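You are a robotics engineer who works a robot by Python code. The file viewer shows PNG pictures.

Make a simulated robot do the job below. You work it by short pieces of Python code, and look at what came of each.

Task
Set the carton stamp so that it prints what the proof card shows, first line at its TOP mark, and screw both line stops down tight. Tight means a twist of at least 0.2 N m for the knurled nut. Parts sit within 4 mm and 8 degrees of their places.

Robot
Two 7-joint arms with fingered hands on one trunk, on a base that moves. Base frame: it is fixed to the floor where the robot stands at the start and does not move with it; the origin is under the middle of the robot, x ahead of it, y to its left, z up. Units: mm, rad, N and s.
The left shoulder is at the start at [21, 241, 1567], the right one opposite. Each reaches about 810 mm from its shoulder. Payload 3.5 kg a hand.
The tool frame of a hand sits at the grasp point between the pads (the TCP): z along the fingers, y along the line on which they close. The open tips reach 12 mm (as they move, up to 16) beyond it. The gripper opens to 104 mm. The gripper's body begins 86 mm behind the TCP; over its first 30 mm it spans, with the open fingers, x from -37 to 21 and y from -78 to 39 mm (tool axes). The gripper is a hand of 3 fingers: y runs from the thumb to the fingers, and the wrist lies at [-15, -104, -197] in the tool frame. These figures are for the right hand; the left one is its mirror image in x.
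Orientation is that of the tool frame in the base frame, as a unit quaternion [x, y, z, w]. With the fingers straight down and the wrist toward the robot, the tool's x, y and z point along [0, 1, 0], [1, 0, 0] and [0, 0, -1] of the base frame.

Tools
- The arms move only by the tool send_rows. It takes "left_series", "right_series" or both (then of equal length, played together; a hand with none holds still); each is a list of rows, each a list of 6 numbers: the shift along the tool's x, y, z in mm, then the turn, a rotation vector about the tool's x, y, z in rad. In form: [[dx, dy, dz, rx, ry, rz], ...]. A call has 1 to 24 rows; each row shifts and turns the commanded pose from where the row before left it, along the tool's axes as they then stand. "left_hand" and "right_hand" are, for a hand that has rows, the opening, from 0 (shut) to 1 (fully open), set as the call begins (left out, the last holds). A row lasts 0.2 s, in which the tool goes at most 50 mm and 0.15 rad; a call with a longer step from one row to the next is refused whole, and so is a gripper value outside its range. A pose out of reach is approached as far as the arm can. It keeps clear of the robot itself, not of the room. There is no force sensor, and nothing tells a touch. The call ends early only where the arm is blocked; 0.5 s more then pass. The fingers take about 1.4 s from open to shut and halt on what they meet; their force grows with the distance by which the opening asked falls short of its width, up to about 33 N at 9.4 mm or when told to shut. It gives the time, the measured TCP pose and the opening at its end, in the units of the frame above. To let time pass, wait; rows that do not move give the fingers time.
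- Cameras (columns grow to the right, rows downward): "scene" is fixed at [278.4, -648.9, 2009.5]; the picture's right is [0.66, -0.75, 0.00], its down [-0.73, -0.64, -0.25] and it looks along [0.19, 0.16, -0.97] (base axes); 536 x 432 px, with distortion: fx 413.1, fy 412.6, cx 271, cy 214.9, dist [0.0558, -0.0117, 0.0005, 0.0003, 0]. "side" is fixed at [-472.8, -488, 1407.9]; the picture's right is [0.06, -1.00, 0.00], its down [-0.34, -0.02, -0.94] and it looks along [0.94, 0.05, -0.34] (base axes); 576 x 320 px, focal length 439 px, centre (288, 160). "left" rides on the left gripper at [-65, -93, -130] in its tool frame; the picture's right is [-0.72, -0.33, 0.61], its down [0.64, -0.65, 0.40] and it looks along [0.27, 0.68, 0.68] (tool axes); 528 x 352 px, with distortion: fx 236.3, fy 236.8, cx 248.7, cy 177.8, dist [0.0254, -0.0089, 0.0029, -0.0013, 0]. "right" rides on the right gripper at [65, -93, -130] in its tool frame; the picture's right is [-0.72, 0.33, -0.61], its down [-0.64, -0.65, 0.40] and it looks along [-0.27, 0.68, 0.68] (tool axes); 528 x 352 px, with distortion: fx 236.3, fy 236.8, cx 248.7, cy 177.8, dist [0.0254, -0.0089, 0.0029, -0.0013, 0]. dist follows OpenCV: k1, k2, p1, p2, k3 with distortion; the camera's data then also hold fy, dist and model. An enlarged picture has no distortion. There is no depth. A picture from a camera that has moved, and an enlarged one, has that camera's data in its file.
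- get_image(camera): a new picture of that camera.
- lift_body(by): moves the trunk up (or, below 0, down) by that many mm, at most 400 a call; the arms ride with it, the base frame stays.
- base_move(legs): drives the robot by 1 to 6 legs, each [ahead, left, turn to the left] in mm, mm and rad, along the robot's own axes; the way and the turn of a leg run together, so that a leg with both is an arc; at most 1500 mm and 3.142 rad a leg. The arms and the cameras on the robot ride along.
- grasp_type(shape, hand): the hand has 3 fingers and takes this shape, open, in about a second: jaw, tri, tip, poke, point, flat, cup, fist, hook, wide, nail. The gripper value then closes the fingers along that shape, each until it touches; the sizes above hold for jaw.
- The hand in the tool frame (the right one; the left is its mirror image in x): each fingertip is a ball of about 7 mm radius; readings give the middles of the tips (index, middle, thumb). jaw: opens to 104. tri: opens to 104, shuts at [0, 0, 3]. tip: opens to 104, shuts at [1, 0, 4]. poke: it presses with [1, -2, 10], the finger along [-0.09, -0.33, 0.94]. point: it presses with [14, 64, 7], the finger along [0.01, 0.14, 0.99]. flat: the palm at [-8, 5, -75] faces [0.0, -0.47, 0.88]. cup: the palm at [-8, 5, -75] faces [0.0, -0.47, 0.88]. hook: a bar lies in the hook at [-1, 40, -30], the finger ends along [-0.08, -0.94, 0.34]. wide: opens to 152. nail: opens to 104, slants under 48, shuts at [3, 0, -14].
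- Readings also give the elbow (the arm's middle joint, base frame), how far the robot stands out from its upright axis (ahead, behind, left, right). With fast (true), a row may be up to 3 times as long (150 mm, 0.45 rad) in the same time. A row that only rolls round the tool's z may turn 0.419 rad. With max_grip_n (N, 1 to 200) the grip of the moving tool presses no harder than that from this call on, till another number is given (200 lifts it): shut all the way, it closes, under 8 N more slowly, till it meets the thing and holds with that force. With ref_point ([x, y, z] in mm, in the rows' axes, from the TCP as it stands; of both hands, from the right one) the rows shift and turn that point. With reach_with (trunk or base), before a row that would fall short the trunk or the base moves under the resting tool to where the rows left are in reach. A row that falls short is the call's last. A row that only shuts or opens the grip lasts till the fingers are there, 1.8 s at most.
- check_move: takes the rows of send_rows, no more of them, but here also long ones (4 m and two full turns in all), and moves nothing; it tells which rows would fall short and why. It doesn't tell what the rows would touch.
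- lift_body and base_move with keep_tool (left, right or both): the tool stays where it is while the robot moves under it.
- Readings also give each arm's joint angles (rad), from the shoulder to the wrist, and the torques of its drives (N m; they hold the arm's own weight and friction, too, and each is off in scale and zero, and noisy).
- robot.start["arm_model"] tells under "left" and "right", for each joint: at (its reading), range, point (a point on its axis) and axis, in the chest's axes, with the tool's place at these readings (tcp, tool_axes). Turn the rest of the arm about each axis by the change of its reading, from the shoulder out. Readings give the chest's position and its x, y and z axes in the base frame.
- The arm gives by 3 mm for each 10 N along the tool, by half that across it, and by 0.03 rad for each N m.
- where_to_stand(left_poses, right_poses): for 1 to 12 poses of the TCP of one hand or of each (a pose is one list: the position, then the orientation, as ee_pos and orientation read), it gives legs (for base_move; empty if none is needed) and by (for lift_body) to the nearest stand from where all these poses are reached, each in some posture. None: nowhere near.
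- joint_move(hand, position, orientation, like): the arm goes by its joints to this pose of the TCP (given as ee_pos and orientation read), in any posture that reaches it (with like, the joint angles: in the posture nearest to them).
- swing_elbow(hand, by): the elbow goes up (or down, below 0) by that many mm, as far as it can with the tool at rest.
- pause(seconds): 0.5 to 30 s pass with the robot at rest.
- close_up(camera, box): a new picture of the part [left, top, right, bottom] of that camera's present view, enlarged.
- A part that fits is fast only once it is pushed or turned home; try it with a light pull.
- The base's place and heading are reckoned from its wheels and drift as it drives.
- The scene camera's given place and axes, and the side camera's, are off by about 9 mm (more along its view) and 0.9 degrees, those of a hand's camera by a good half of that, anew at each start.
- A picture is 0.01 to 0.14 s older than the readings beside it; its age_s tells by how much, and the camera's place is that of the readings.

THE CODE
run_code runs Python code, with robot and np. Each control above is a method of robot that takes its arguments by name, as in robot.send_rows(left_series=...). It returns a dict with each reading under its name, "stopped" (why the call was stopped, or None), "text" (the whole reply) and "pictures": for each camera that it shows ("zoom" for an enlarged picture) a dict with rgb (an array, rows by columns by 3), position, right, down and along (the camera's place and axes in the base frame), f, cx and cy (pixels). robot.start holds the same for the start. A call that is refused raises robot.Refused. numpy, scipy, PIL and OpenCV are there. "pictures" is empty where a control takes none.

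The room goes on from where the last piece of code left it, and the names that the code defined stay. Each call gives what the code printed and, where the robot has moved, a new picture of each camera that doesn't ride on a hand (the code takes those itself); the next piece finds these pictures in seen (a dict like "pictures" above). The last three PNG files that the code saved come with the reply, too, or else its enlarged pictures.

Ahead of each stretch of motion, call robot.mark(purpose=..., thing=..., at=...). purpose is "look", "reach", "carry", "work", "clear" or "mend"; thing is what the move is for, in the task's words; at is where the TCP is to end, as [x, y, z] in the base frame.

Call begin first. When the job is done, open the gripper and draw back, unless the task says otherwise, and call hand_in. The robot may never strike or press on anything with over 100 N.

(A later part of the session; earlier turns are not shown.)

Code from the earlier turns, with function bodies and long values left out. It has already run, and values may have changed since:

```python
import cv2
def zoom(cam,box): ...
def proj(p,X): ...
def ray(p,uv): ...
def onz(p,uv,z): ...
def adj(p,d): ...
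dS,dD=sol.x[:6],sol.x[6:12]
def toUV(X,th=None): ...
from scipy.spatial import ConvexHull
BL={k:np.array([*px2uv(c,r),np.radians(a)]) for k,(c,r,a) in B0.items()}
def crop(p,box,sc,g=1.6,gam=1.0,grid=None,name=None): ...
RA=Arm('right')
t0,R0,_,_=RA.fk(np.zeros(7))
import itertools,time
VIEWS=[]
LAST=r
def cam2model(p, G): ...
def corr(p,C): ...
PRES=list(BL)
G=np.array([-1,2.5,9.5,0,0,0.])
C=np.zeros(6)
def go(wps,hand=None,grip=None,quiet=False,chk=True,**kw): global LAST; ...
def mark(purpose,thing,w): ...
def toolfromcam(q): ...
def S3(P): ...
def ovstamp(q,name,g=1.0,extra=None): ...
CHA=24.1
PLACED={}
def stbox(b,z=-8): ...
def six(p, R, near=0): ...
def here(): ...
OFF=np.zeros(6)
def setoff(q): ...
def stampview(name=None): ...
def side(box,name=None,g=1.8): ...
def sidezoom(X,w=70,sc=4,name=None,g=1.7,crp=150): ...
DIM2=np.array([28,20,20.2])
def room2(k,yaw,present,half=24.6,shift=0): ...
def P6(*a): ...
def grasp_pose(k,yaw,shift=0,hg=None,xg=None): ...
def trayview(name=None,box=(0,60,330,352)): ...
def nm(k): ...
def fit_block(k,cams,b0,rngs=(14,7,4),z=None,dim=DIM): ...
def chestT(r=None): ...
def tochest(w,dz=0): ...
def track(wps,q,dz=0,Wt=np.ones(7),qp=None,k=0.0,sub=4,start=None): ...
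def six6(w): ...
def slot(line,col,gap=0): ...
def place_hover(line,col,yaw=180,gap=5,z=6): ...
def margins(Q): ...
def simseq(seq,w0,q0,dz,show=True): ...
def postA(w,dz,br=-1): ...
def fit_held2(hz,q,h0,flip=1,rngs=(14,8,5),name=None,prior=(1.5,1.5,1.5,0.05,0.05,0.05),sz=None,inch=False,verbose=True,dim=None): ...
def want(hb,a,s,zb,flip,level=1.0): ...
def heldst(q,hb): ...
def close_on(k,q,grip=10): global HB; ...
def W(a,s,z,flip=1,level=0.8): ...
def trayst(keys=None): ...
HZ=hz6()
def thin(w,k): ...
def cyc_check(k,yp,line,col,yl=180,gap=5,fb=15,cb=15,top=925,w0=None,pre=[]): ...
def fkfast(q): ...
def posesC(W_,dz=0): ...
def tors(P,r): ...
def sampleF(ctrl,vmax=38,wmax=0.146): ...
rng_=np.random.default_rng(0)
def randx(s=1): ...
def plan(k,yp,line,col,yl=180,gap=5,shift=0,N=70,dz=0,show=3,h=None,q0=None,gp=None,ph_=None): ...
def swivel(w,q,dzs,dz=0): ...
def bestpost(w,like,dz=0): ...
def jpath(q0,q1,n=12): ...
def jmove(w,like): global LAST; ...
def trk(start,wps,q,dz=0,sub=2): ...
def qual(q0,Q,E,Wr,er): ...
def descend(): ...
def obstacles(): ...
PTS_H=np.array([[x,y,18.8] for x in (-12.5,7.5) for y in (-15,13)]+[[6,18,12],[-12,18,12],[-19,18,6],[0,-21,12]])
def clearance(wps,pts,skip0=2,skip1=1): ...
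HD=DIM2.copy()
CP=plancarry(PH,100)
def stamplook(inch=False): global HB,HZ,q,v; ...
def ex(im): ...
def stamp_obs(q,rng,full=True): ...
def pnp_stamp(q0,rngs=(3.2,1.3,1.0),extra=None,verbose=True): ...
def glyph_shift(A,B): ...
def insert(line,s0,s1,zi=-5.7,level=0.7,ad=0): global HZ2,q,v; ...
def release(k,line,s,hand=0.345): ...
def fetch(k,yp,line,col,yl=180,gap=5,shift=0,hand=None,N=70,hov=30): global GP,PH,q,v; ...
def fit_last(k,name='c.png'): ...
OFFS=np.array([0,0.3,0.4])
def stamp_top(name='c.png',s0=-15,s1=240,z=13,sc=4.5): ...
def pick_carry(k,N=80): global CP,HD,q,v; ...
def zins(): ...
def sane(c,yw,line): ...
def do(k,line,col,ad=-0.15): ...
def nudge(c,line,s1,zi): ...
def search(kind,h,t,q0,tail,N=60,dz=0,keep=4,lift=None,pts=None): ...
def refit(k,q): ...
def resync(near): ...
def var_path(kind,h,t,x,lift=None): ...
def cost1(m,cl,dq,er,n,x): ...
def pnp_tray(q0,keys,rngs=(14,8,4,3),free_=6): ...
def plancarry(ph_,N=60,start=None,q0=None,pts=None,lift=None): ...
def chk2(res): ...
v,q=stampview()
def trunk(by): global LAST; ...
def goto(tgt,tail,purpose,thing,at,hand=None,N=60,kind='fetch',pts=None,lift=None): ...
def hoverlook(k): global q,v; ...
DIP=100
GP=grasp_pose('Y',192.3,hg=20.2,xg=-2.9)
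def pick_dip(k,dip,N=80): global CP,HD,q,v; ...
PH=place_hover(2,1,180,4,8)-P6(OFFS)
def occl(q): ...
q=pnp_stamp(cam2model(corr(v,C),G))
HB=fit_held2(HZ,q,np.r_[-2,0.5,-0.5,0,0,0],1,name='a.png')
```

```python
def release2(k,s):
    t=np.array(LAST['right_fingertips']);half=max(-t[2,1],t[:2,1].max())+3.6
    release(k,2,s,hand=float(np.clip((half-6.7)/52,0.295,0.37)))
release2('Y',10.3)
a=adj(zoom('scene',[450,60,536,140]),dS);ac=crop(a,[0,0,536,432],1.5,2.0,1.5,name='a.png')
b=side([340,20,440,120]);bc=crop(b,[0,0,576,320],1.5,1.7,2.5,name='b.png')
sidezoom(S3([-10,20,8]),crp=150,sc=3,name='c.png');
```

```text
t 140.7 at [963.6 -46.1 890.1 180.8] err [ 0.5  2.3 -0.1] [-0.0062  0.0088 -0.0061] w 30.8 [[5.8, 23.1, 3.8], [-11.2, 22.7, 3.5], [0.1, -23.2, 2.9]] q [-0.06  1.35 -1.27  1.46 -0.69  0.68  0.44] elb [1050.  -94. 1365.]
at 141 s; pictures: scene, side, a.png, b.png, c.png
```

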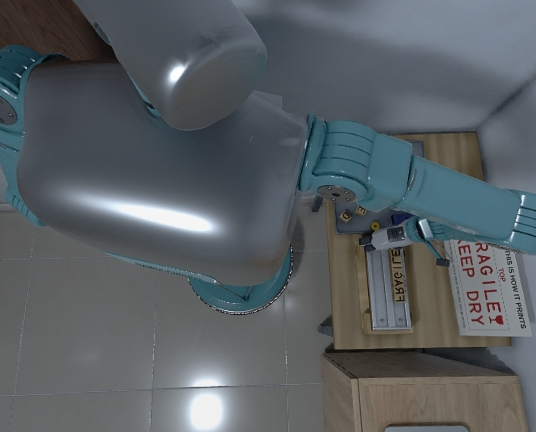

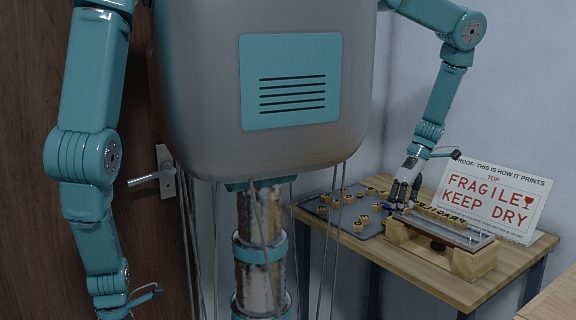

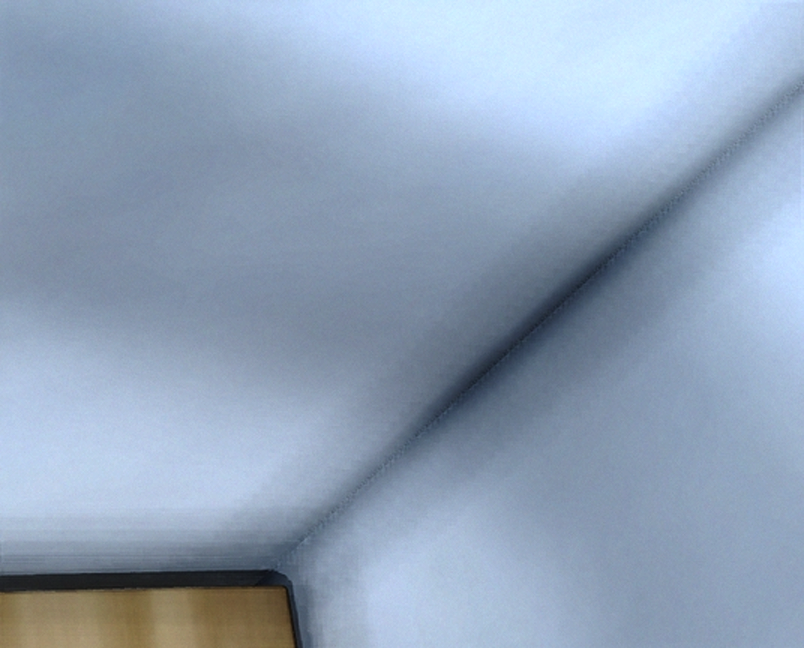

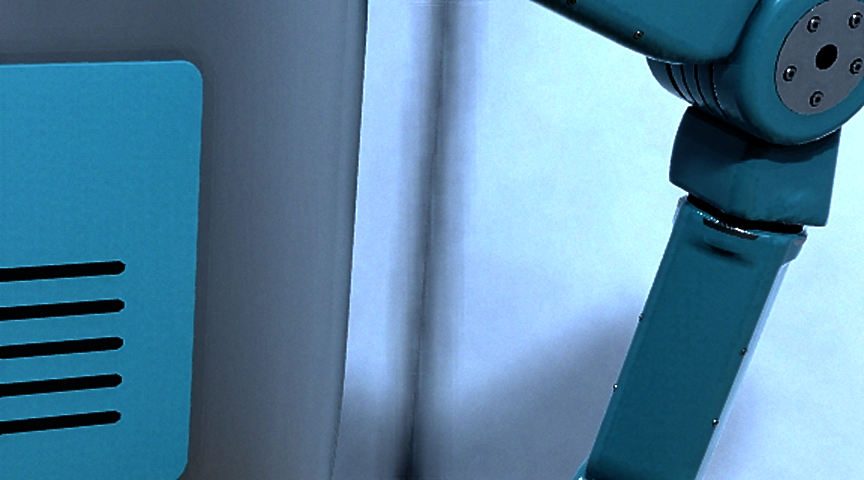

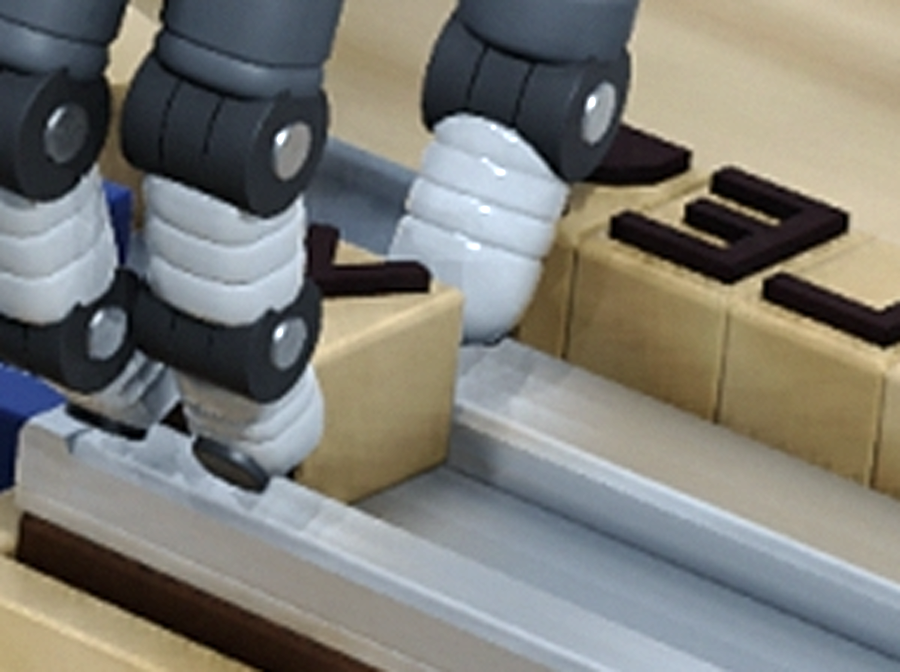

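```python
def plane(p,u1,u2):
    d=ray(p,[u1,u2]);n=np.cross(d[0],d[1]);n/=np.linalg.norm(n);return n,n@p['position']
n1,d1=plane(ac,(330,517),(790,94));n2,d2=plane(bc,(442,20),(413,460))
for z in (800,950,1100):
    xy=np.linalg.solve([n1[:2],n2[:2]],[d1-n1[2]*z,d2-n2[2]*z]);print(toUV([*xy,z]).round(1))
print('table corner',toUV(onz(ac,(287,587),794)[0]).round(1))
res=plan('R2',7.5,2,2,N=75,show=2)
```

```text
[1192.9  215.8  800. ]
[1237.7  252.4  950. ]
[1282.4  289.1 1100. ]
table corner [1333.6  321.9  794. ]
1.15 F [  0.81 111.17   0.18   0.    32.11  30.33] 24 [26.4 11.7 14.7  0.   0.2  1.  12.9 -0.4] [ 0.2  0.6 -0.8  1.1 -0.  -1.   2. ] 
     C [  0.81 113.39   0.19   0.    17.59  28.53] 24 [12.4 12.4 18.1  0.4  0.6  1.   8.4 17.6] [-0.5  1.3 -0.8  1.5 -0.7  0.7  0.4]
1.19 F [ 0.73 63.1   0.19  0.   20.19 27.28] 24 [11.3 44.2  8.3  0.2  0.3  0.7  4.8  2.6] [ 0.1  0.3 -0.2  1.1 -0.4 -1.   1.6] 
     C [ 0.74 64.13  0.17  0.   22.58 35.47] 24 [ 29.6 -54.9  37.7   0.2   0.7   1.    4.1  35.9] [-0.5  1.3 -0.9  1.5 -0.7  0.7  0.4]
at 141 s; pictures: none, as the robot has not moved
```

```python
def descend(hand=0.345):
    h=here();t=GP-OFF;tp=np.array(LAST['right_fingertips']);half=(tp[:2,1].mean()-tp[2,1])/2
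    r=go([P6(t[:2],h[2]-5,t[3:]),t+P6(0,0,14),t+P6(0,0,5),t],chk=False,hand=hand if half<24 else None)
    v,q=trayview();setoff(q);d=GP-six(*toolfromcam(q),GP[3]);a=np.radians(GP[3])
    e=np.array([-d[0]*np.sin(a)+d[1]*np.cos(a),d[0]*np.cos(a)+d[1]*np.sin(a),d[2]]);print('to go (x,y,up)',e.round(2));return q,e
OFFS=np.array([-0.5,0,-0.3]);OFFT=np.array([0,0.3,0])
fetch('R2',9.0,2,2,N=75)
b=refit('R2',q);stamp_top();
```

```text
1.14 F [ 0.7  58.8   0.18  0.   26.12 29.98] 24 [ 2.7 45.  25.6  0.   0.3  0.7 -1.5 -0.6] [ 0.   0.3 -0.2  1.1 -0.4 -0.9  1.5] 
     C [ 0.35 59.71  0.21  0.   16.   38.09] 24 [  6.6  -2.    0.    0.    0.4   1.  -29.5  -2.7] [-0.9  1.  -0.   1.5 -1.4  1.   0.7]
  check every row is in reach | every row is in reach
use [ 0.7  58.8   0.18  0.   26.12 29.98] [ 2.7 45.  25.6  0.   0.3  0.7 -1.5 -0.6]
t 146.1 at [1043.4  256.5  846.5    8.6] err [ 0.8 -1.1  0.1] [ 0.0011  0.0038 -0.0063] w 31.3 [[5.8, 23.1, 3.8], [-11.2, 22.7, 3.5], [0.1, -23.2, 2.9]] q [-0.01  0.39 -0.21  1.27 -0.3  -1.07  1.54] elb [ 883.  -25. 1175.]
tray pnp 0.27 119
seen tool [1043.62  258.    846.49    8.66    0.46    0.12] off [ 0.98  0.39  0.09 -0.34  0.46  0.12]
grasp at [1042.6  257.9  816.4    9.     0.     0. ]
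R2 [1043.   255.4] 186.1 med 0.22 37
  moved [-0.02 -0.03] 0.2
at 146 s; pictures: scene, side, b.png, c.png
```

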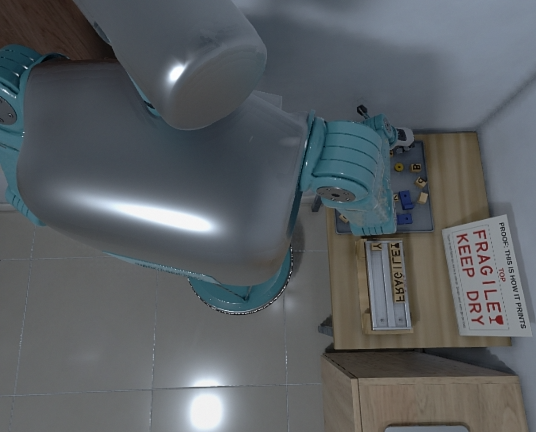

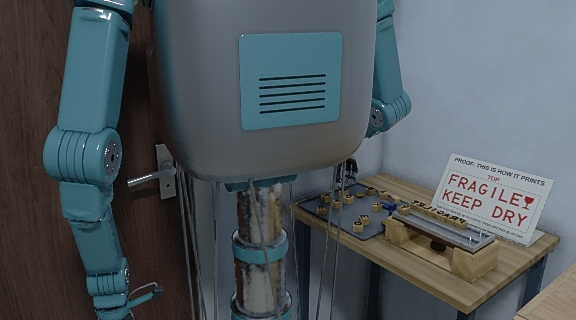

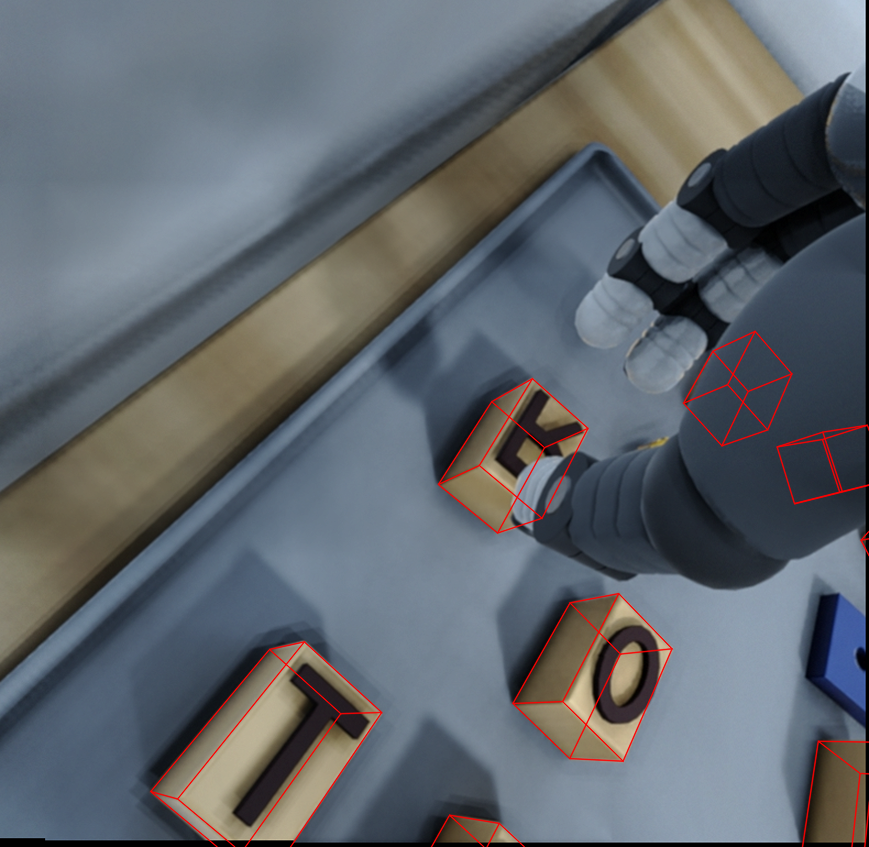

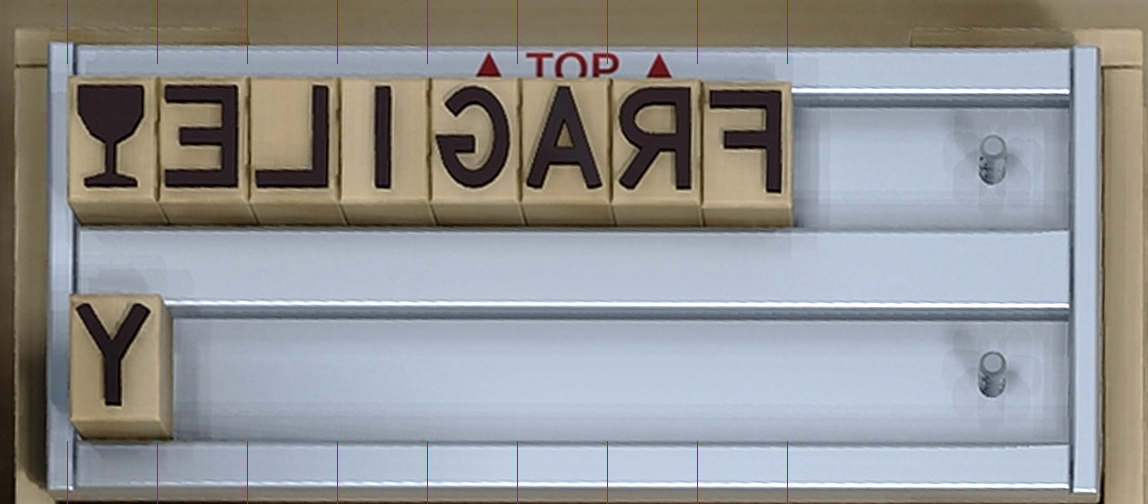

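```python
c=do('R2',2,2,ad=-0.1)
```

```text
t 147.1 at [1041.7  258.1  812.9    9.3] err [ 0.1  0.5 -3.4] [-0.0092  0.0029 -0.0014] w 35.2 [[5.5, 25.6, 4.4], [-11.0, 25.3, 3.7], [-1.6, -26.3, 2.7]] q [ 0.06  0.34 -0.24  1.07 -0.37 -0.96  1.59] elb [ 876.    0. 1173.]
tray pnp 0.25 85
seen tool [1042.51  259.01  813.96    9.28    0.17   -0.24] off [ 0.85  1.49 -2.35 -0.06  0.63 -0.12]
to go (x,y,up) [-1.11 -0.04  2.44]
t 147.6 at [1042.2  256.8  817.     8.6] err [ 0.4  0.4 -1.7] [-0.001   0.0055 -0.0082] w 35.2 [[5.5, 25.6, 4.4], [-11.0, 25.3, 3.7], [-1.6, -26.3, 2.7]] q [ 0.04  0.34 -0.23  1.1  -0.37 -0.96  1.6 ] elb [ 873.  -11. 1171.]
tray pnp 0.29 85
seen tool [1042.4   257.43  817.26    8.8     0.04    0.33] off [ 0.61  1.01 -1.49 -0.26  0.67  0.22]
t 148.8 at [1042.1  256.9  817.     8.6] err [ 0.3  0.5 -1.7] [-0.001   0.0055 -0.0082] w 23.1 [[5.9, 18.9, 3.7], [-10.2, 17.9, 4.4], [-0.4, -19.7, 3.0]] q [ 0.04  0.34 -0.23  1.1  -0.37 -0.97  1.6 ] elb [ 873.  -11. 1171.]
expected in hand [-2.1 -0.4  0.2  0.   0.   0. ]
C [ 0.76 67.68  0.17  0.   19.33 34.93] 24 [22.9 11.1  0.   0.2  0.7  1.  -3.2 15.3] [-0.6  1.4 -0.8  1.6 -0.7  0.6  0.4] every row is in reach
t 154.2 at [965.2 -74.2 900.5 179.5] err [ 2.8 -1.9 -0.7] [-0.0023  0.0052 -0.0006] w 20.4 [[6.2, 17.5, 3.3], [-11.7, 16.6, 5.5], [-1.2, -20.5, 3.3]] q [-0.48  1.37 -0.87  1.5  -0.67  0.66  0.36] elb [1051. -119. 1379.]
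stamp pnp: n 69 pts 2 med 0.18 pt res [ 0.  -0.6  0.1 -0.6] vs reading [ 0.9  0.9 -0.1]
seen tool [965.31 -74.68 899.97 179.55  -0.44  -0.  ] off [ 2.89 -2.38 -1.23  0.01 -0.44 -0.  ]
held [-2.02 -1.65  0.49] rot deg [ 0.3 -1.   3.2] med 0.84 n 32 16
block bottom (a,s,z) [-19.07  37.89   3.98] top [-19.02  38.23  24.18] yaw -3.2 tips [[-38.2, 46.5, 21.5], [-37.3, 28.6, 19.3], [-0.2, 39.0, 21.2]]
Traceback (most recent call last):
  File "code85", line 1, in <module>
    c=do('R2',2,2,ad=-0.1)
  File "code67", line 5, in do
    assert sane(c,yw,line),'look first'
           ~~~~^^^^^^^^^^^
AssertionError: look first
at 154 s; pictures: scene, side, a.png, b.png
```

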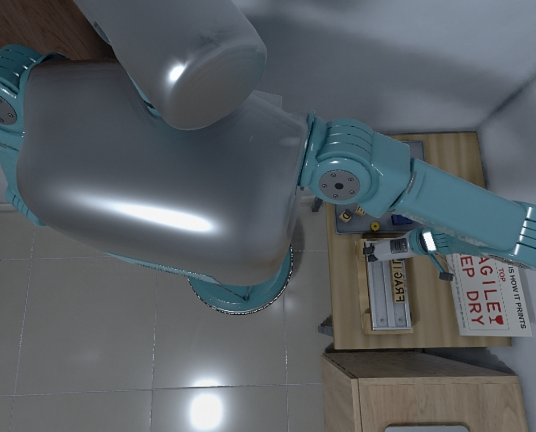

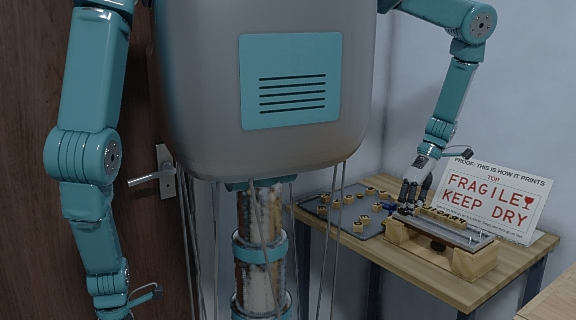

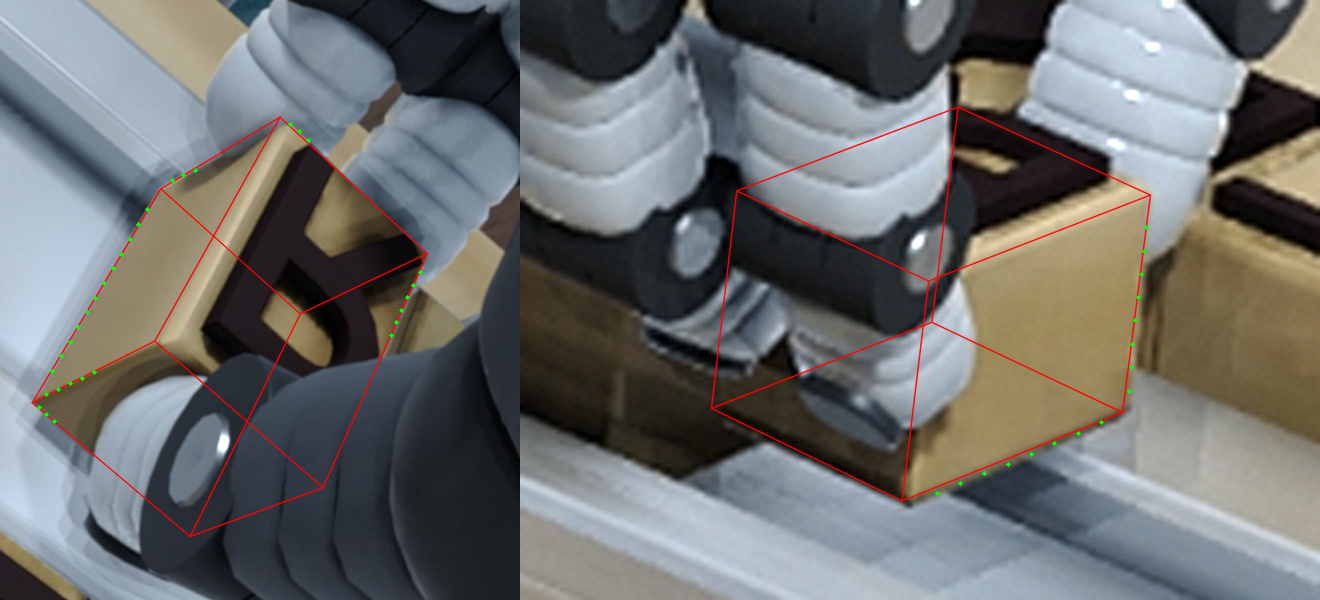

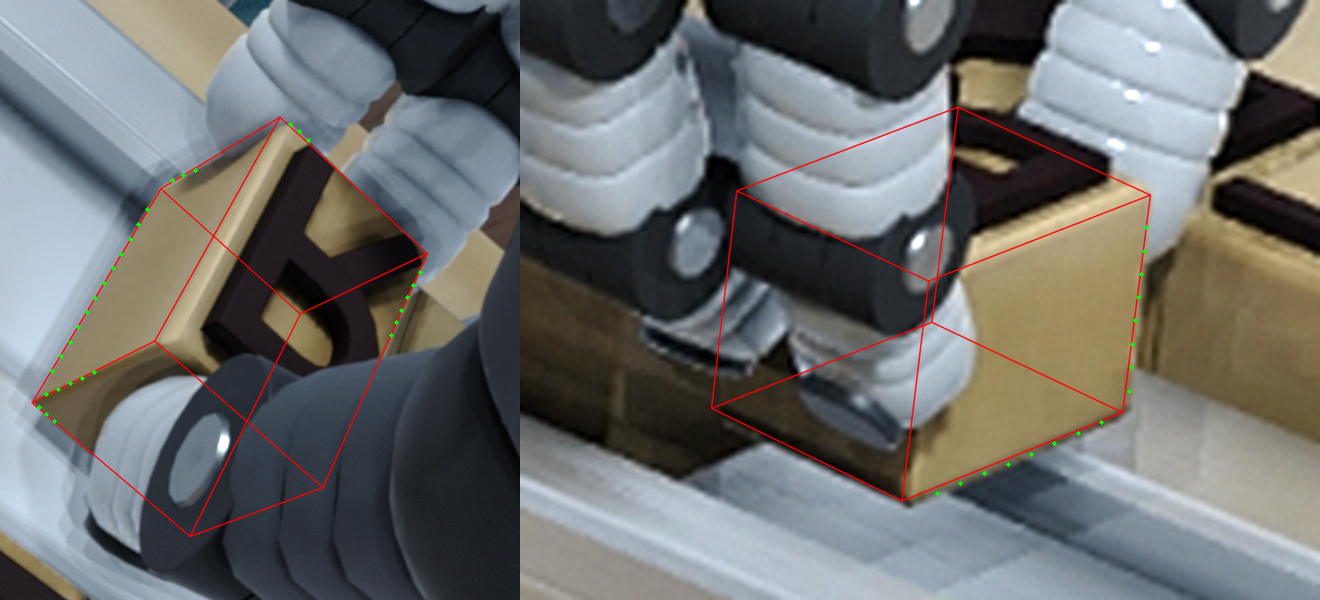

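```python
import inspect
print(here(), OFF, HB)
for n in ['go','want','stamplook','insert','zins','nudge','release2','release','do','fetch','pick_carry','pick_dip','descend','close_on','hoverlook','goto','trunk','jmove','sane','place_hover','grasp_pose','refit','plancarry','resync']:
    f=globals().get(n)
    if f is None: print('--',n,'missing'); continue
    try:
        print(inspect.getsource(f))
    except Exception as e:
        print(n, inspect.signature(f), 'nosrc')
print(BL)
print(PRES, PLACED)
```

```text
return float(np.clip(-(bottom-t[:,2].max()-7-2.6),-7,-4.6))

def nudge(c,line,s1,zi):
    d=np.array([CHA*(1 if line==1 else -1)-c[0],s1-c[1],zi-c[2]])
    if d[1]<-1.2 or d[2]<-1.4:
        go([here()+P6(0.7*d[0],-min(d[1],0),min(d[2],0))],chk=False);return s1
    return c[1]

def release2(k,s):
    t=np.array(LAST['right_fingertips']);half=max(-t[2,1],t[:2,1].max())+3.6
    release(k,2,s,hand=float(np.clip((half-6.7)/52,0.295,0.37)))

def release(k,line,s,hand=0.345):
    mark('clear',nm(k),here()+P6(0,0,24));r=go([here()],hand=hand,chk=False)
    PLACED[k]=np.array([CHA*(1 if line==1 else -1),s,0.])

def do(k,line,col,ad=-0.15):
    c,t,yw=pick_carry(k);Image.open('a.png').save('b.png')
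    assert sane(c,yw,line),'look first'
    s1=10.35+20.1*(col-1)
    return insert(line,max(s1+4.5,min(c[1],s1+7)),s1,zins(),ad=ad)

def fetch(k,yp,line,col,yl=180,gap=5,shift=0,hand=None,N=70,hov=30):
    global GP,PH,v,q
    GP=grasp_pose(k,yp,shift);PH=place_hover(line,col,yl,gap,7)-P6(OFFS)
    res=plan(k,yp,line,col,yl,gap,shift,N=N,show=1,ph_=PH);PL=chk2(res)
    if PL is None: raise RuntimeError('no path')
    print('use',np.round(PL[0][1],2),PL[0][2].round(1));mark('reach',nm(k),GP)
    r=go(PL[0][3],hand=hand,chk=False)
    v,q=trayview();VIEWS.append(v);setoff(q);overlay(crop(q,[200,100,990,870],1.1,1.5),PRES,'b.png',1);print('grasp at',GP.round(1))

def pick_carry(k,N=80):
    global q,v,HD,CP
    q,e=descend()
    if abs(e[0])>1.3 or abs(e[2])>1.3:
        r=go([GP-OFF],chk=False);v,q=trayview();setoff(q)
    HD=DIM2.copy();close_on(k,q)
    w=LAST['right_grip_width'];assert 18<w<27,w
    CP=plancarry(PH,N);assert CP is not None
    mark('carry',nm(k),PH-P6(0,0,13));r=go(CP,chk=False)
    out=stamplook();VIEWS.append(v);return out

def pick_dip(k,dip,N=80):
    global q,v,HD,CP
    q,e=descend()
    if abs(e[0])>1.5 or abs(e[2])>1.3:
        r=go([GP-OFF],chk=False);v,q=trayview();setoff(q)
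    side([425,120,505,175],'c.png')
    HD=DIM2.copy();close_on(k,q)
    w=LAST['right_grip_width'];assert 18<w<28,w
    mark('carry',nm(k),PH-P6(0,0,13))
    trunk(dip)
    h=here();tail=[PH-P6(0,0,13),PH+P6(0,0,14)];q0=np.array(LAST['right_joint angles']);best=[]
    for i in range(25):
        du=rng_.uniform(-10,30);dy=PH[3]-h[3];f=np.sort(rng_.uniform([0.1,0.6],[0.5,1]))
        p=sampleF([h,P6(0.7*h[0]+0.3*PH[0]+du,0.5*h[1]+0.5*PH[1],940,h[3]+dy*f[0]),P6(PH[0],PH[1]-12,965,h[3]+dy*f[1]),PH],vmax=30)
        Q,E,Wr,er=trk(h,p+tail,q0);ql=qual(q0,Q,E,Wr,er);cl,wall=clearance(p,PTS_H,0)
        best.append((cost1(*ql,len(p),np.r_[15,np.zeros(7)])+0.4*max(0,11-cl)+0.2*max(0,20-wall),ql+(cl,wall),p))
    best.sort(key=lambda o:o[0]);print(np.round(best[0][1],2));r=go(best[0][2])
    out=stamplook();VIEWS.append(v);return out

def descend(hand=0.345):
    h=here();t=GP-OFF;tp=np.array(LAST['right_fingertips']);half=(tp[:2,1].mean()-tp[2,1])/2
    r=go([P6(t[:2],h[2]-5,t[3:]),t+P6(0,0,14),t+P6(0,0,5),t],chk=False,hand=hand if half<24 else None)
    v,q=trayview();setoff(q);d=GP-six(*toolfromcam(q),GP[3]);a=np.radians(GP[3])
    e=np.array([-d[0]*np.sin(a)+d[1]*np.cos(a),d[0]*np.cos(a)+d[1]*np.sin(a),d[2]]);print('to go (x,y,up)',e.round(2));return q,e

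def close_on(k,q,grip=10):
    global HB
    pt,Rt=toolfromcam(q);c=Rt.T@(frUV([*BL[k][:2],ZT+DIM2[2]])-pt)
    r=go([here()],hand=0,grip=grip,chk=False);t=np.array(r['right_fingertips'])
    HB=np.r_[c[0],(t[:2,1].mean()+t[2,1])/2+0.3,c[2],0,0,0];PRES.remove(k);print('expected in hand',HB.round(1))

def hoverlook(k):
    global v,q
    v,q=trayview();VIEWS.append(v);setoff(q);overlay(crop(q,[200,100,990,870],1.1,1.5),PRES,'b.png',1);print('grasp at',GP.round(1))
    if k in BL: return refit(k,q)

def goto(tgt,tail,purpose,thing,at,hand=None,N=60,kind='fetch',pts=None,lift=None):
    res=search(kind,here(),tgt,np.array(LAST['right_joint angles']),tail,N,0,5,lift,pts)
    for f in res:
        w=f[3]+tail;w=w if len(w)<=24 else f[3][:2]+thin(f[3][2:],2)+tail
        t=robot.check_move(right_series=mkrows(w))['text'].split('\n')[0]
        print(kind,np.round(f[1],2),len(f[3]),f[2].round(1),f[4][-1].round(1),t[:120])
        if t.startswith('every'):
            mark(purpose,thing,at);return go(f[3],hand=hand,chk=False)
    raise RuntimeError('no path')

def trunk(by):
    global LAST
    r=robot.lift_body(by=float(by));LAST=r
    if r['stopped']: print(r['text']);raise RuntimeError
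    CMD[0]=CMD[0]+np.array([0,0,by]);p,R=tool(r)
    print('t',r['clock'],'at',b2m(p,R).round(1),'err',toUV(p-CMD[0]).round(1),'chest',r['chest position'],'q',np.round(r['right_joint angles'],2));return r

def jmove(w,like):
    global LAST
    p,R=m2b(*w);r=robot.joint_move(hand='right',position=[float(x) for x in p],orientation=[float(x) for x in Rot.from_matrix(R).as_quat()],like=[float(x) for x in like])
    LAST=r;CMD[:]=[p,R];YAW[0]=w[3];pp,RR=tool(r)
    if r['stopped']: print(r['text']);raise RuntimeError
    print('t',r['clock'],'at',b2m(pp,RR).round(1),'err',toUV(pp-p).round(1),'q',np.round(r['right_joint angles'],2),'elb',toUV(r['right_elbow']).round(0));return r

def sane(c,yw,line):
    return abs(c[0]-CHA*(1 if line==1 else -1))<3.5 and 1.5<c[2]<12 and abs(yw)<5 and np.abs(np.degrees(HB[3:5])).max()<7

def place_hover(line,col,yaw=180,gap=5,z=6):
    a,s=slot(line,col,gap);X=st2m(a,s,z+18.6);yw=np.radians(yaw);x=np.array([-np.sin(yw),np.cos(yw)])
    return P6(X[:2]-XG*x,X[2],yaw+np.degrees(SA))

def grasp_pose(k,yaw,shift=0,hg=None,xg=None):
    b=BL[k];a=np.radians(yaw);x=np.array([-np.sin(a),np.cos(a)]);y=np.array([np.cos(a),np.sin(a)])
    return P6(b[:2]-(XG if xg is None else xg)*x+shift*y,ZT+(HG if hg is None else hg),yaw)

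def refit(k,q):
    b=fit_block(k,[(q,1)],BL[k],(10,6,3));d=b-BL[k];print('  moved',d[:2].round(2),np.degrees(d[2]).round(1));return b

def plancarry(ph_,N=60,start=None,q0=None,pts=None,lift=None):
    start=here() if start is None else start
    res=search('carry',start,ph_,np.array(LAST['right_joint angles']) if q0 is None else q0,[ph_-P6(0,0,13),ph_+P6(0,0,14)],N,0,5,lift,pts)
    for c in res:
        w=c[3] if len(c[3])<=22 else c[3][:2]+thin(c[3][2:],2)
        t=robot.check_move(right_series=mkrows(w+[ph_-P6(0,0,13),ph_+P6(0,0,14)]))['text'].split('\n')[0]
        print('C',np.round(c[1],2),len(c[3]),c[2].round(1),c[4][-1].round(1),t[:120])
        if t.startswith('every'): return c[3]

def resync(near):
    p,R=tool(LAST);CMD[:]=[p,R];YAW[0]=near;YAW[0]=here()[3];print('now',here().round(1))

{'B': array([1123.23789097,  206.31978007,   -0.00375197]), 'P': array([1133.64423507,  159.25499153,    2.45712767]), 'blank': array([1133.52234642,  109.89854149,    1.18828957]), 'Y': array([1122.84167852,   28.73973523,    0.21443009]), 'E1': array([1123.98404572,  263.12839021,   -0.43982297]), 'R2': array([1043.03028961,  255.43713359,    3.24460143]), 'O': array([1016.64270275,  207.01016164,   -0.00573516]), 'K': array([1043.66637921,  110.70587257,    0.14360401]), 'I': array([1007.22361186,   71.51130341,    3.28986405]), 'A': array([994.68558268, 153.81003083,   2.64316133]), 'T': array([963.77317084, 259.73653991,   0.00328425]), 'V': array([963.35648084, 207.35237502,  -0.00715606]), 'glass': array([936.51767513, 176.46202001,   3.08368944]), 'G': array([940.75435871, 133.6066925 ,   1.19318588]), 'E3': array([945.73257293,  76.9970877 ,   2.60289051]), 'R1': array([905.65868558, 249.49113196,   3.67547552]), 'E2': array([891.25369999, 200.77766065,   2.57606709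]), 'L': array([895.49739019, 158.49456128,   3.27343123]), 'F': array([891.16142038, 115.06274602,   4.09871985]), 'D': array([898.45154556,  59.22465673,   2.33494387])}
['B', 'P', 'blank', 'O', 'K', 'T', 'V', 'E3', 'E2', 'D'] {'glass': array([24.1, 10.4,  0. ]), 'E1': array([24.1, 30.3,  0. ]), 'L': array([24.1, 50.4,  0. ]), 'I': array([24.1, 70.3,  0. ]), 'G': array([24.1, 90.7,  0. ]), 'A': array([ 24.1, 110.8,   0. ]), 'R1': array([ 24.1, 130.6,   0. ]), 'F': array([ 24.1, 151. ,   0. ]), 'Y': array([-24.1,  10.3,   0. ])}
at 154 s; pictures: none, as the robot has not moved
```

```python
print(here(), OFF, HB)
print(LAST['text'])
```

```text
[962.41657034 -72.30537399 901.2        179.54         0.           0.        ] [ 2.89290355 -2.37871658 -1.22565491  0.0076142  -0.44443647 -0.00157229] [-2.0165362  -1.65336455  0.48608392  0.00458804 -0.01729505  0.05603057]
clock: 154.2
left_ee_pos: [202.8, -131.4, 695.2]
left_orientation: [0.497, 0.813, -0.258, -0.158]
left_grip_width: 28.5
left_shape: jaw
left_fingertips: [[-6.3, 22.9, 3.6], [10.8, 21.8, 3.3], [0.3, -22.3, 3.5]]
left_joint angles: [-0.454, 0.302, -0.351, 0.88, 0.264, -0.321, 0.201]
left_joint torques: [-2.85, 3.01, 0.27, 0.79, 0.05, 0.17, -0.01]
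left_elbow: [160.3, -128.5, 1188.8]
right_ee_pos: [590.4, -764.3, 908.0]
right_orientation: [-0.36, 0.933, 0.002, -0.002]
right_grip_width: 20.4
right_shape: jaw
right_fingertips: [[6.2, 17.5, 3.3], [-11.7, 16.6, 5.5], [-1.2, -20.5, 3.3]]
right_joint angles: [-0.48, 1.368, -0.873, 1.496, -0.674, 0.66, 0.365]
right_joint torques: [0.18, 11.24, 0.55, 1.3, 0.13, 0.49, 0.06]
right_elbow: [622.5, -854.8, 1379.4]
right joints allow a turn about the tool's z of: [4.887, -2.443]
trunk travel left (down, up): [-554.0, 200.0]
robot x, y, heading: [380.8, -378.9, 0.472]
stands out: [240.0, 240.0, 386.0, 604.0]
chest position: [381.0, -377.2, 1460.4]
chest axes: [[0.8893, 0.4571, -0.0114], [-0.4572, 0.8894, -0.0001], [0.0101, 0.0053, 0.9999]]
at 154 s; pictures: none, as the robot has not moved
```

```python
hb=HB.copy();hb[5]*=0.75
mark('carry',nm('R2'),want(hb,-CHA,30.45,-5.7,1,0.7))
r=go([want(hb,-CHA-0.1,35.5,3.8,1,0.7)-OFF],chk=False)
c,t,yw=stamplook();print(sane(c,yw,2),zins())
```

```text
t 154.8 at [959.5 -71.  899.2 181.5] err [ 2.2 -1.3 -1.8] [-0.005   0.0109 -0.0077] w 20.1 [[6.3, 17.8, 4.9], [-11.7, 16.6, 5.5], [0.8, -21.4, 2.9]] q [-0.44  1.37 -0.9   1.52 -0.76  0.65  0.44] elb [1048. -117. 1378.]
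stamp pnp: n 68 pts 2 med 0.17 pt res [ 0.6 -0.2  0.1 -0.2] vs reading [0.8 0.  0.2]
seen tool [958.99 -71.59 899.79 181.51  -0.55   0.58] off [ 1.68 -1.89 -1.25 -0.43 -0.8  -0.11]
held [-1.79 -1.34  0.7 ] rot deg [ 0.6 -0.7  4.5] med 0.72 n 31 16
block bottom (a,s,z) [-25.69  35.33   3.56] top [-25.74  35.37  23.76] yaw -2.5 tips [[-44.6, 44.2, 19.8], [-44.1, 26.1, 19.0], [-5.6, 37.3, 21.4]]
True -5.796315847251192
at 155 s; pictures: scene, side, a.png
```

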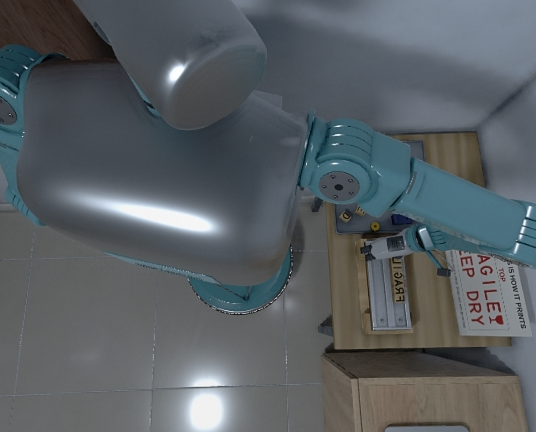

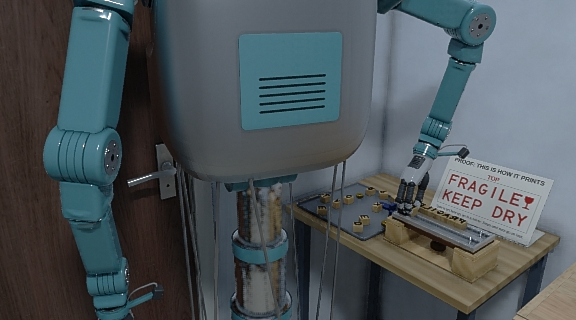

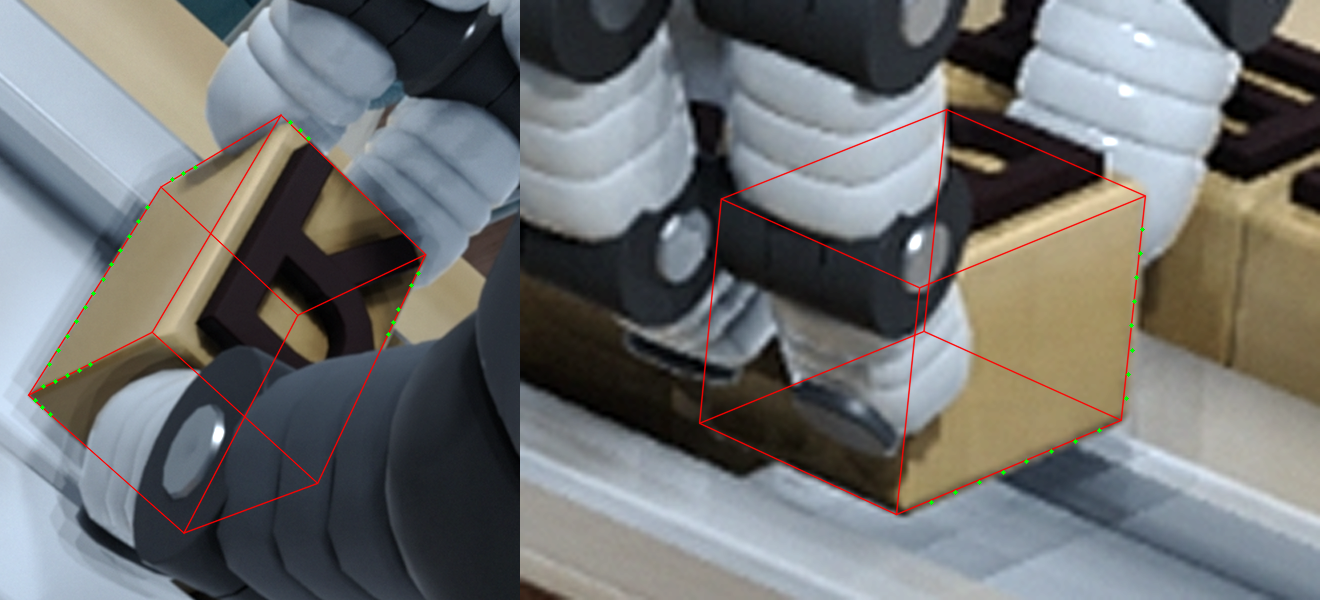

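```python
zi=zins();c=insert(2,35.3,30.45,zi,ad=-0.1)
```

```text
t 156.5 at [958.7 -66.  891.2 183.1] err [-0.2 -1.1 -0.5] [-0.0036  0.0091 -0.0044] w 20.0 [[5.9, 17.2, 4.1], [-11.7, 16.6, 5.5], [0.8, -21.4, 2.9]] q [-0.39  1.33 -0.92  1.49 -0.84  0.68  0.48] elb [1045. -115. 1367.]
stamp pnp: n 66 pts 2 med 0.19 pt res [ 0.  -0.6  0.  -0.6] vs reading [ 1.5  0.6 -0. ]
seen tool [959.73 -66.1  890.27 182.91  -0.3    0.85] off [ 0.86 -1.2  -1.41 -0.44 -0.63  0.24]
in-hand shift mm (array([-0.1,  0.3]), 0.98)
block bottom (a,s,z) [-24.95  29.9   -5.96] top [-25.09  29.85  14.24] yaw -1.1 tips [[-43.2, 38.7, 11.1], [-43.6, 21.1, 9.4], [-4.9, 31.3, 12.0]]
at 157 s; pictures: scene, side, a.png
```

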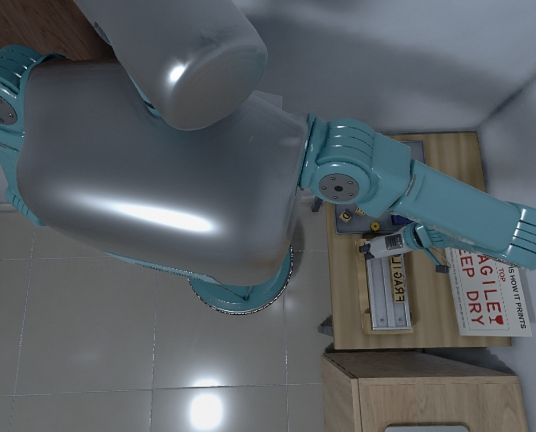

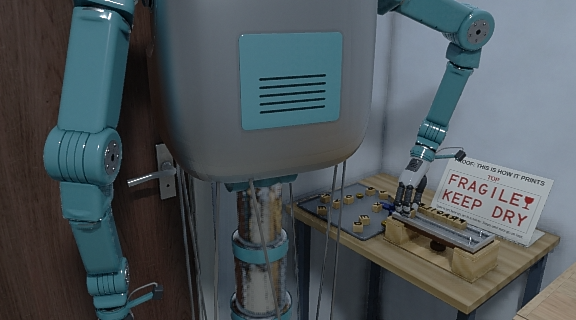

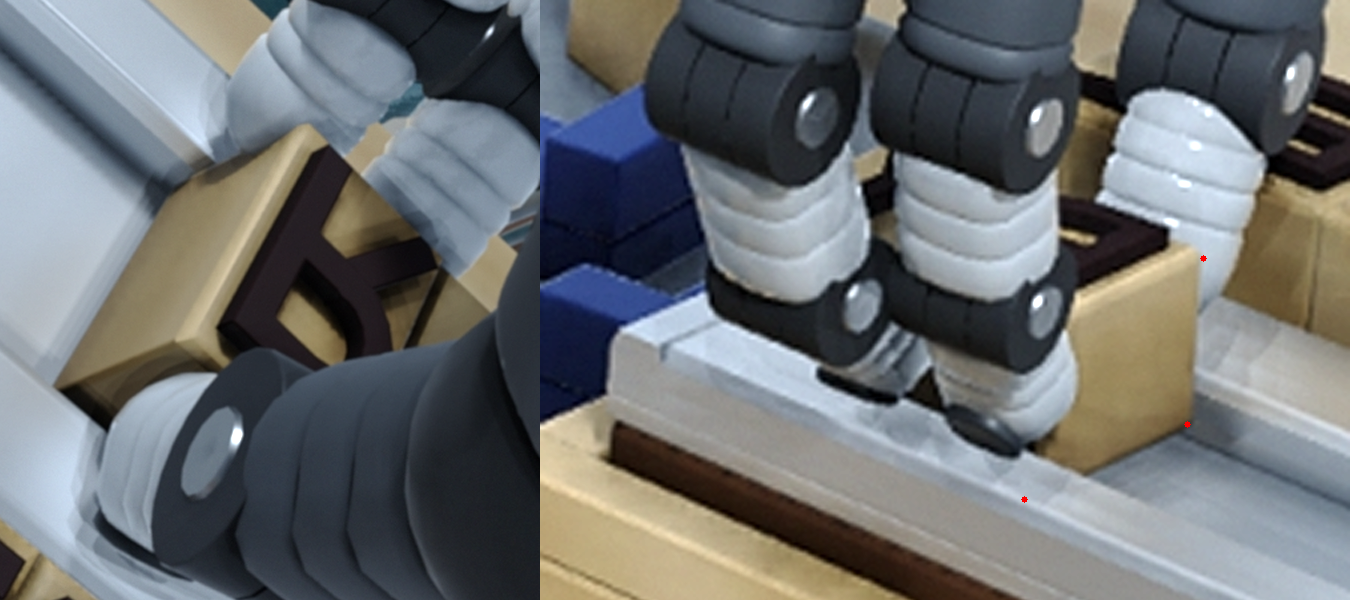

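```python
release2('R2',30.3)
print(room2('D') if 'room2' in globals() else '')
import time
t0=time.time()
PH=place_hover(2,3,180,5,7)-P6(OFFS);print(OFFS,OFFT)
res=plan('D',-46.2,2,3,180,5,0,N=70,show=3,ph_=PH);print(time.time()-t0)
```

```text
t 157.7 at [956.9 -65.  890.5 183.1] err [-2.  -0.1 -1.2] [-0.0029  0.011  -0.0044] w 36.5 [[5.8, 25.9, 4.3], [-11.4, 25.3, 4.4], [0.0, -27.9, 3.4]] q [-0.39  1.33 -0.92  1.49 -0.84  0.68  0.48] elb [1045. -115. 1367.]
Traceback (most recent call last):
  File "code91", line 2, in <module>
    print(room2('D') if 'room2' in globals() else '')
          ~~~~~^^^^^
TypeError: room2() missing 2 required positional arguments: 'yaw' and 'present'
at 158 s; pictures: scene, side
```

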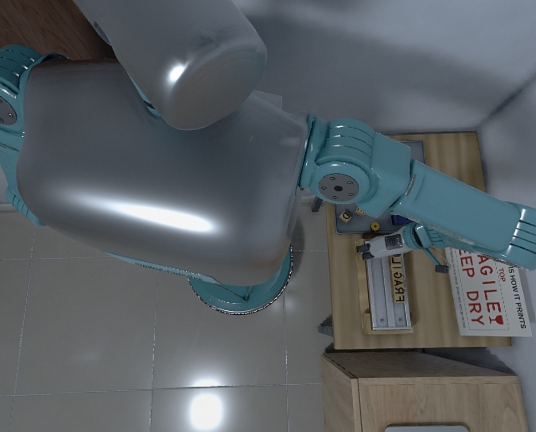

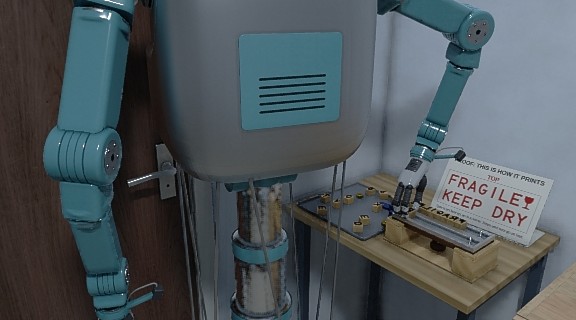

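```python
import time
t0=time.time()
PH=place_hover(2,3,180,5,7)-P6(OFFS);print(OFFS,OFFT)
print(room2('D',-46.2,PRES))
res=plan('D',-46.2,2,3,180,5,0,N=70,show=3,ph_=PH);print(time.time()-t0)
print(RA.lim)
```

```text
[-0.5  0.  -0.3] [0.  0.3 0. ]
(19.8, 'E3', 'idx')
6.19 F [  0.13  20.27   0.22   0.    18.66 152.58] 31 [ 39.9  -7.1   0.3   0.4   0.4   0.7 -12.4   3.7] [-0.4  0.1 -0.1  1.5  2.7  1.5 -0.8] 
     C [  0.13  20.8    0.29   0.    11.67 152.64] 30 [22.3  7.7 15.8  0.3  0.7  0.9 -1.  -3.1] [-0.6  1.3 -0.8  1.4 -0.7  0.7  0.3]
6.2 F [  0.16  14.96   0.21   0.    21.27 153.59] 31 [ 32.3 -26.6   2.6   0.2   0.5   0.9 -23.3  14.3] [-0.4  0.1 -0.1  1.5  2.7  1.5 -0.8] 
     C [  0.16  15.4    0.21   0.    12.7  152.41] 31 [ 11.5 -16.4  16.8   0.6   1.    1.  -13.7   5.6] [-0.5  1.3 -0.9  1.4 -0.7  0.7  0.3]
6.22 F [  0.13  20.27   0.22   0.    18.66 152.58] 31 [ 39.9  -7.1   0.3   0.4   0.4   0.7 -12.4   3.7] [-0.4  0.1 -0.1  1.5  2.7  1.5 -0.8] 
     C [  0.13  20.8    0.26   0.    11.18 162.15] 30 [ 4.3 -1.8 38.3  0.   0.6  0.9  4.9 27. ] [-0.6  1.3 -0.7  1.4 -0.8  0.7  0.4]
8.280749559402466
[[-1.15192  2.96706]
 [-0.40143  2.56563]
 [-2.56563  2.56563]
 [ 0.03491  2.51327]
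 [-2.86234  2.86234]
 [-2.00713  2.00713]
 [-3.00197  3.00197]]
at 158 s; pictures: none, as the robot has not moved
```

```python
PL=chk2(res)
for tot,f,c in res[:1]:
    Q,E,Wr,er=trk(here(),f[3]+[grasp_pose('D',-46.2)],np.array(LAST['right_joint angles']))
    print(np.c_[np.array(f[3]+[grasp_pose('D',-46.2)])[:,:4].round(0),Q.round(2),tors(E,55)[1::2].round(0)])
```

```text
check every row is in reach | every row is in reach
[[959.   -65.   900.   183.    -0.41   1.37  -0.91   1.54  -0.82   0.65   0.48 218.  ]
 [959.   -65.   916.   183.    -0.44   1.43  -0.91   1.61  -0.78   0.62   0.47 222.  ]
 [960.   -65.   918.   175.    -0.51   1.45  -0.88   1.6   -0.58   0.58   0.39 223.  ]
 [960.   -64.   921.   167.    -0.58   1.46  -0.85   1.6   -0.36   0.56   0.29 223.  ]
 [961.   -63.   924.   160.    -0.66   1.47  -0.81   1.6   -0.14   0.54   0.19 224.  ]
 [962.   -61.   926.   152.    -0.74   1.47  -0.77   1.6    0.09   0.54   0.08 224.  ]
 [962.   -59.   928.   144.    -0.81   1.47  -0.74   1.61   0.3    0.56  -0.01 224.  ]
 [962.   -56.   930.   136.    -0.87   1.47  -0.71   1.62   0.5    0.58  -0.09 224.  ]
 [962.   -52.   932.   128.    -0.93   1.46  -0.68   1.63   0.69   0.6   -0.16 224.  ]
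 [962.   -47.   933.   120.    -0.98   1.45  -0.65   1.66   0.86   0.63  -0.22 223.  ]
 [962.   -41.   934.   112.    -1.02   1.44  -0.63   1.68   1.02   0.65  -0.28 223.  ]
 [960.   -34.   934.   104.    -1.05   1.41  -0.6    1.71   1.17   0.67  -0.33 222.  ]
 [959.   -27.   933.    96.    -1.07   1.37  -0.56   1.75   1.31   0.69  -0.39 220.  ]
 [956.   -19.   932.    88.    -1.09   1.33  -0.53   1.79   1.46   0.7   -0.47 217.  ]
 [953.   -10.   929.    80.    -1.09   1.27  -0.49   1.83   1.61   0.71  -0.55 213.  ]
 [950.    -2.   926.    73.    -1.08   1.2   -0.47   1.86   1.76   0.72  -0.65 207.  ]
 [946.     6.   922.    65.    -1.05   1.12  -0.45   1.9    1.91   0.76  -0.75 200.  ]
 [942.    14.   918.    57.    -1.01   1.05  -0.45   1.93   2.05   0.81  -0.85 191.  ]
 [937.    21.   913.    49.    -0.97   0.97  -0.45   1.95   2.17   0.87  -0.93 181.  ]
 [933.    28.   908.    41.    -0.92   0.89  -0.45   1.96   2.27   0.95  -0.99 170.  ]
 [929.    34.   903.    33.    -0.87   0.81  -0.45   1.97   2.36   1.03  -1.03 158.  ]
 [925.    39.   898.    25.    -0.82   0.73  -0.44   1.96   2.42   1.12  -1.06 144.  ]
 [921.    44.   892.    17.    -0.77   0.65  -0.43   1.95   2.48   1.2   -1.07 130.  ]
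 [917.    48.   887.     9.    -0.73   0.57  -0.41   1.93   2.52   1.28  -1.06 115.  ]
 [914.    51.   881.     1.    -0.68   0.49  -0.39   1.9    2.56   1.35  -1.05 100.  ]
 [911.    54.   876.    -7.    -0.64   0.42  -0.36   1.87   2.59   1.42  -1.03  85.  ]
 [908.    57.   870.   -15.    -0.6    0.35  -0.32   1.84   2.62   1.48  -0.99  71.  ]
 [905.    58.   864.   -22.    -0.56   0.29  -0.28   1.8    2.65   1.53  -0.95  58.  ]
 [903.    60.   858.   -30.    -0.52   0.24  -0.24   1.75   2.68   1.57  -0.91  45.  ]
 [902.    60.   852.   -38.    -0.48   0.19  -0.19   1.71   2.7    1.61  -0.86  34.  ]
 [900.    61.   846.   -46.    -0.44   0.14  -0.13   1.66   2.73   1.64  -0.81  24.  ]
 [900.    61.   816.   -46.    -0.39   0.13  -0.14   1.51   2.73   1.54  -0.76  20.  ]]
at 158 s; pictures: scene, side
```

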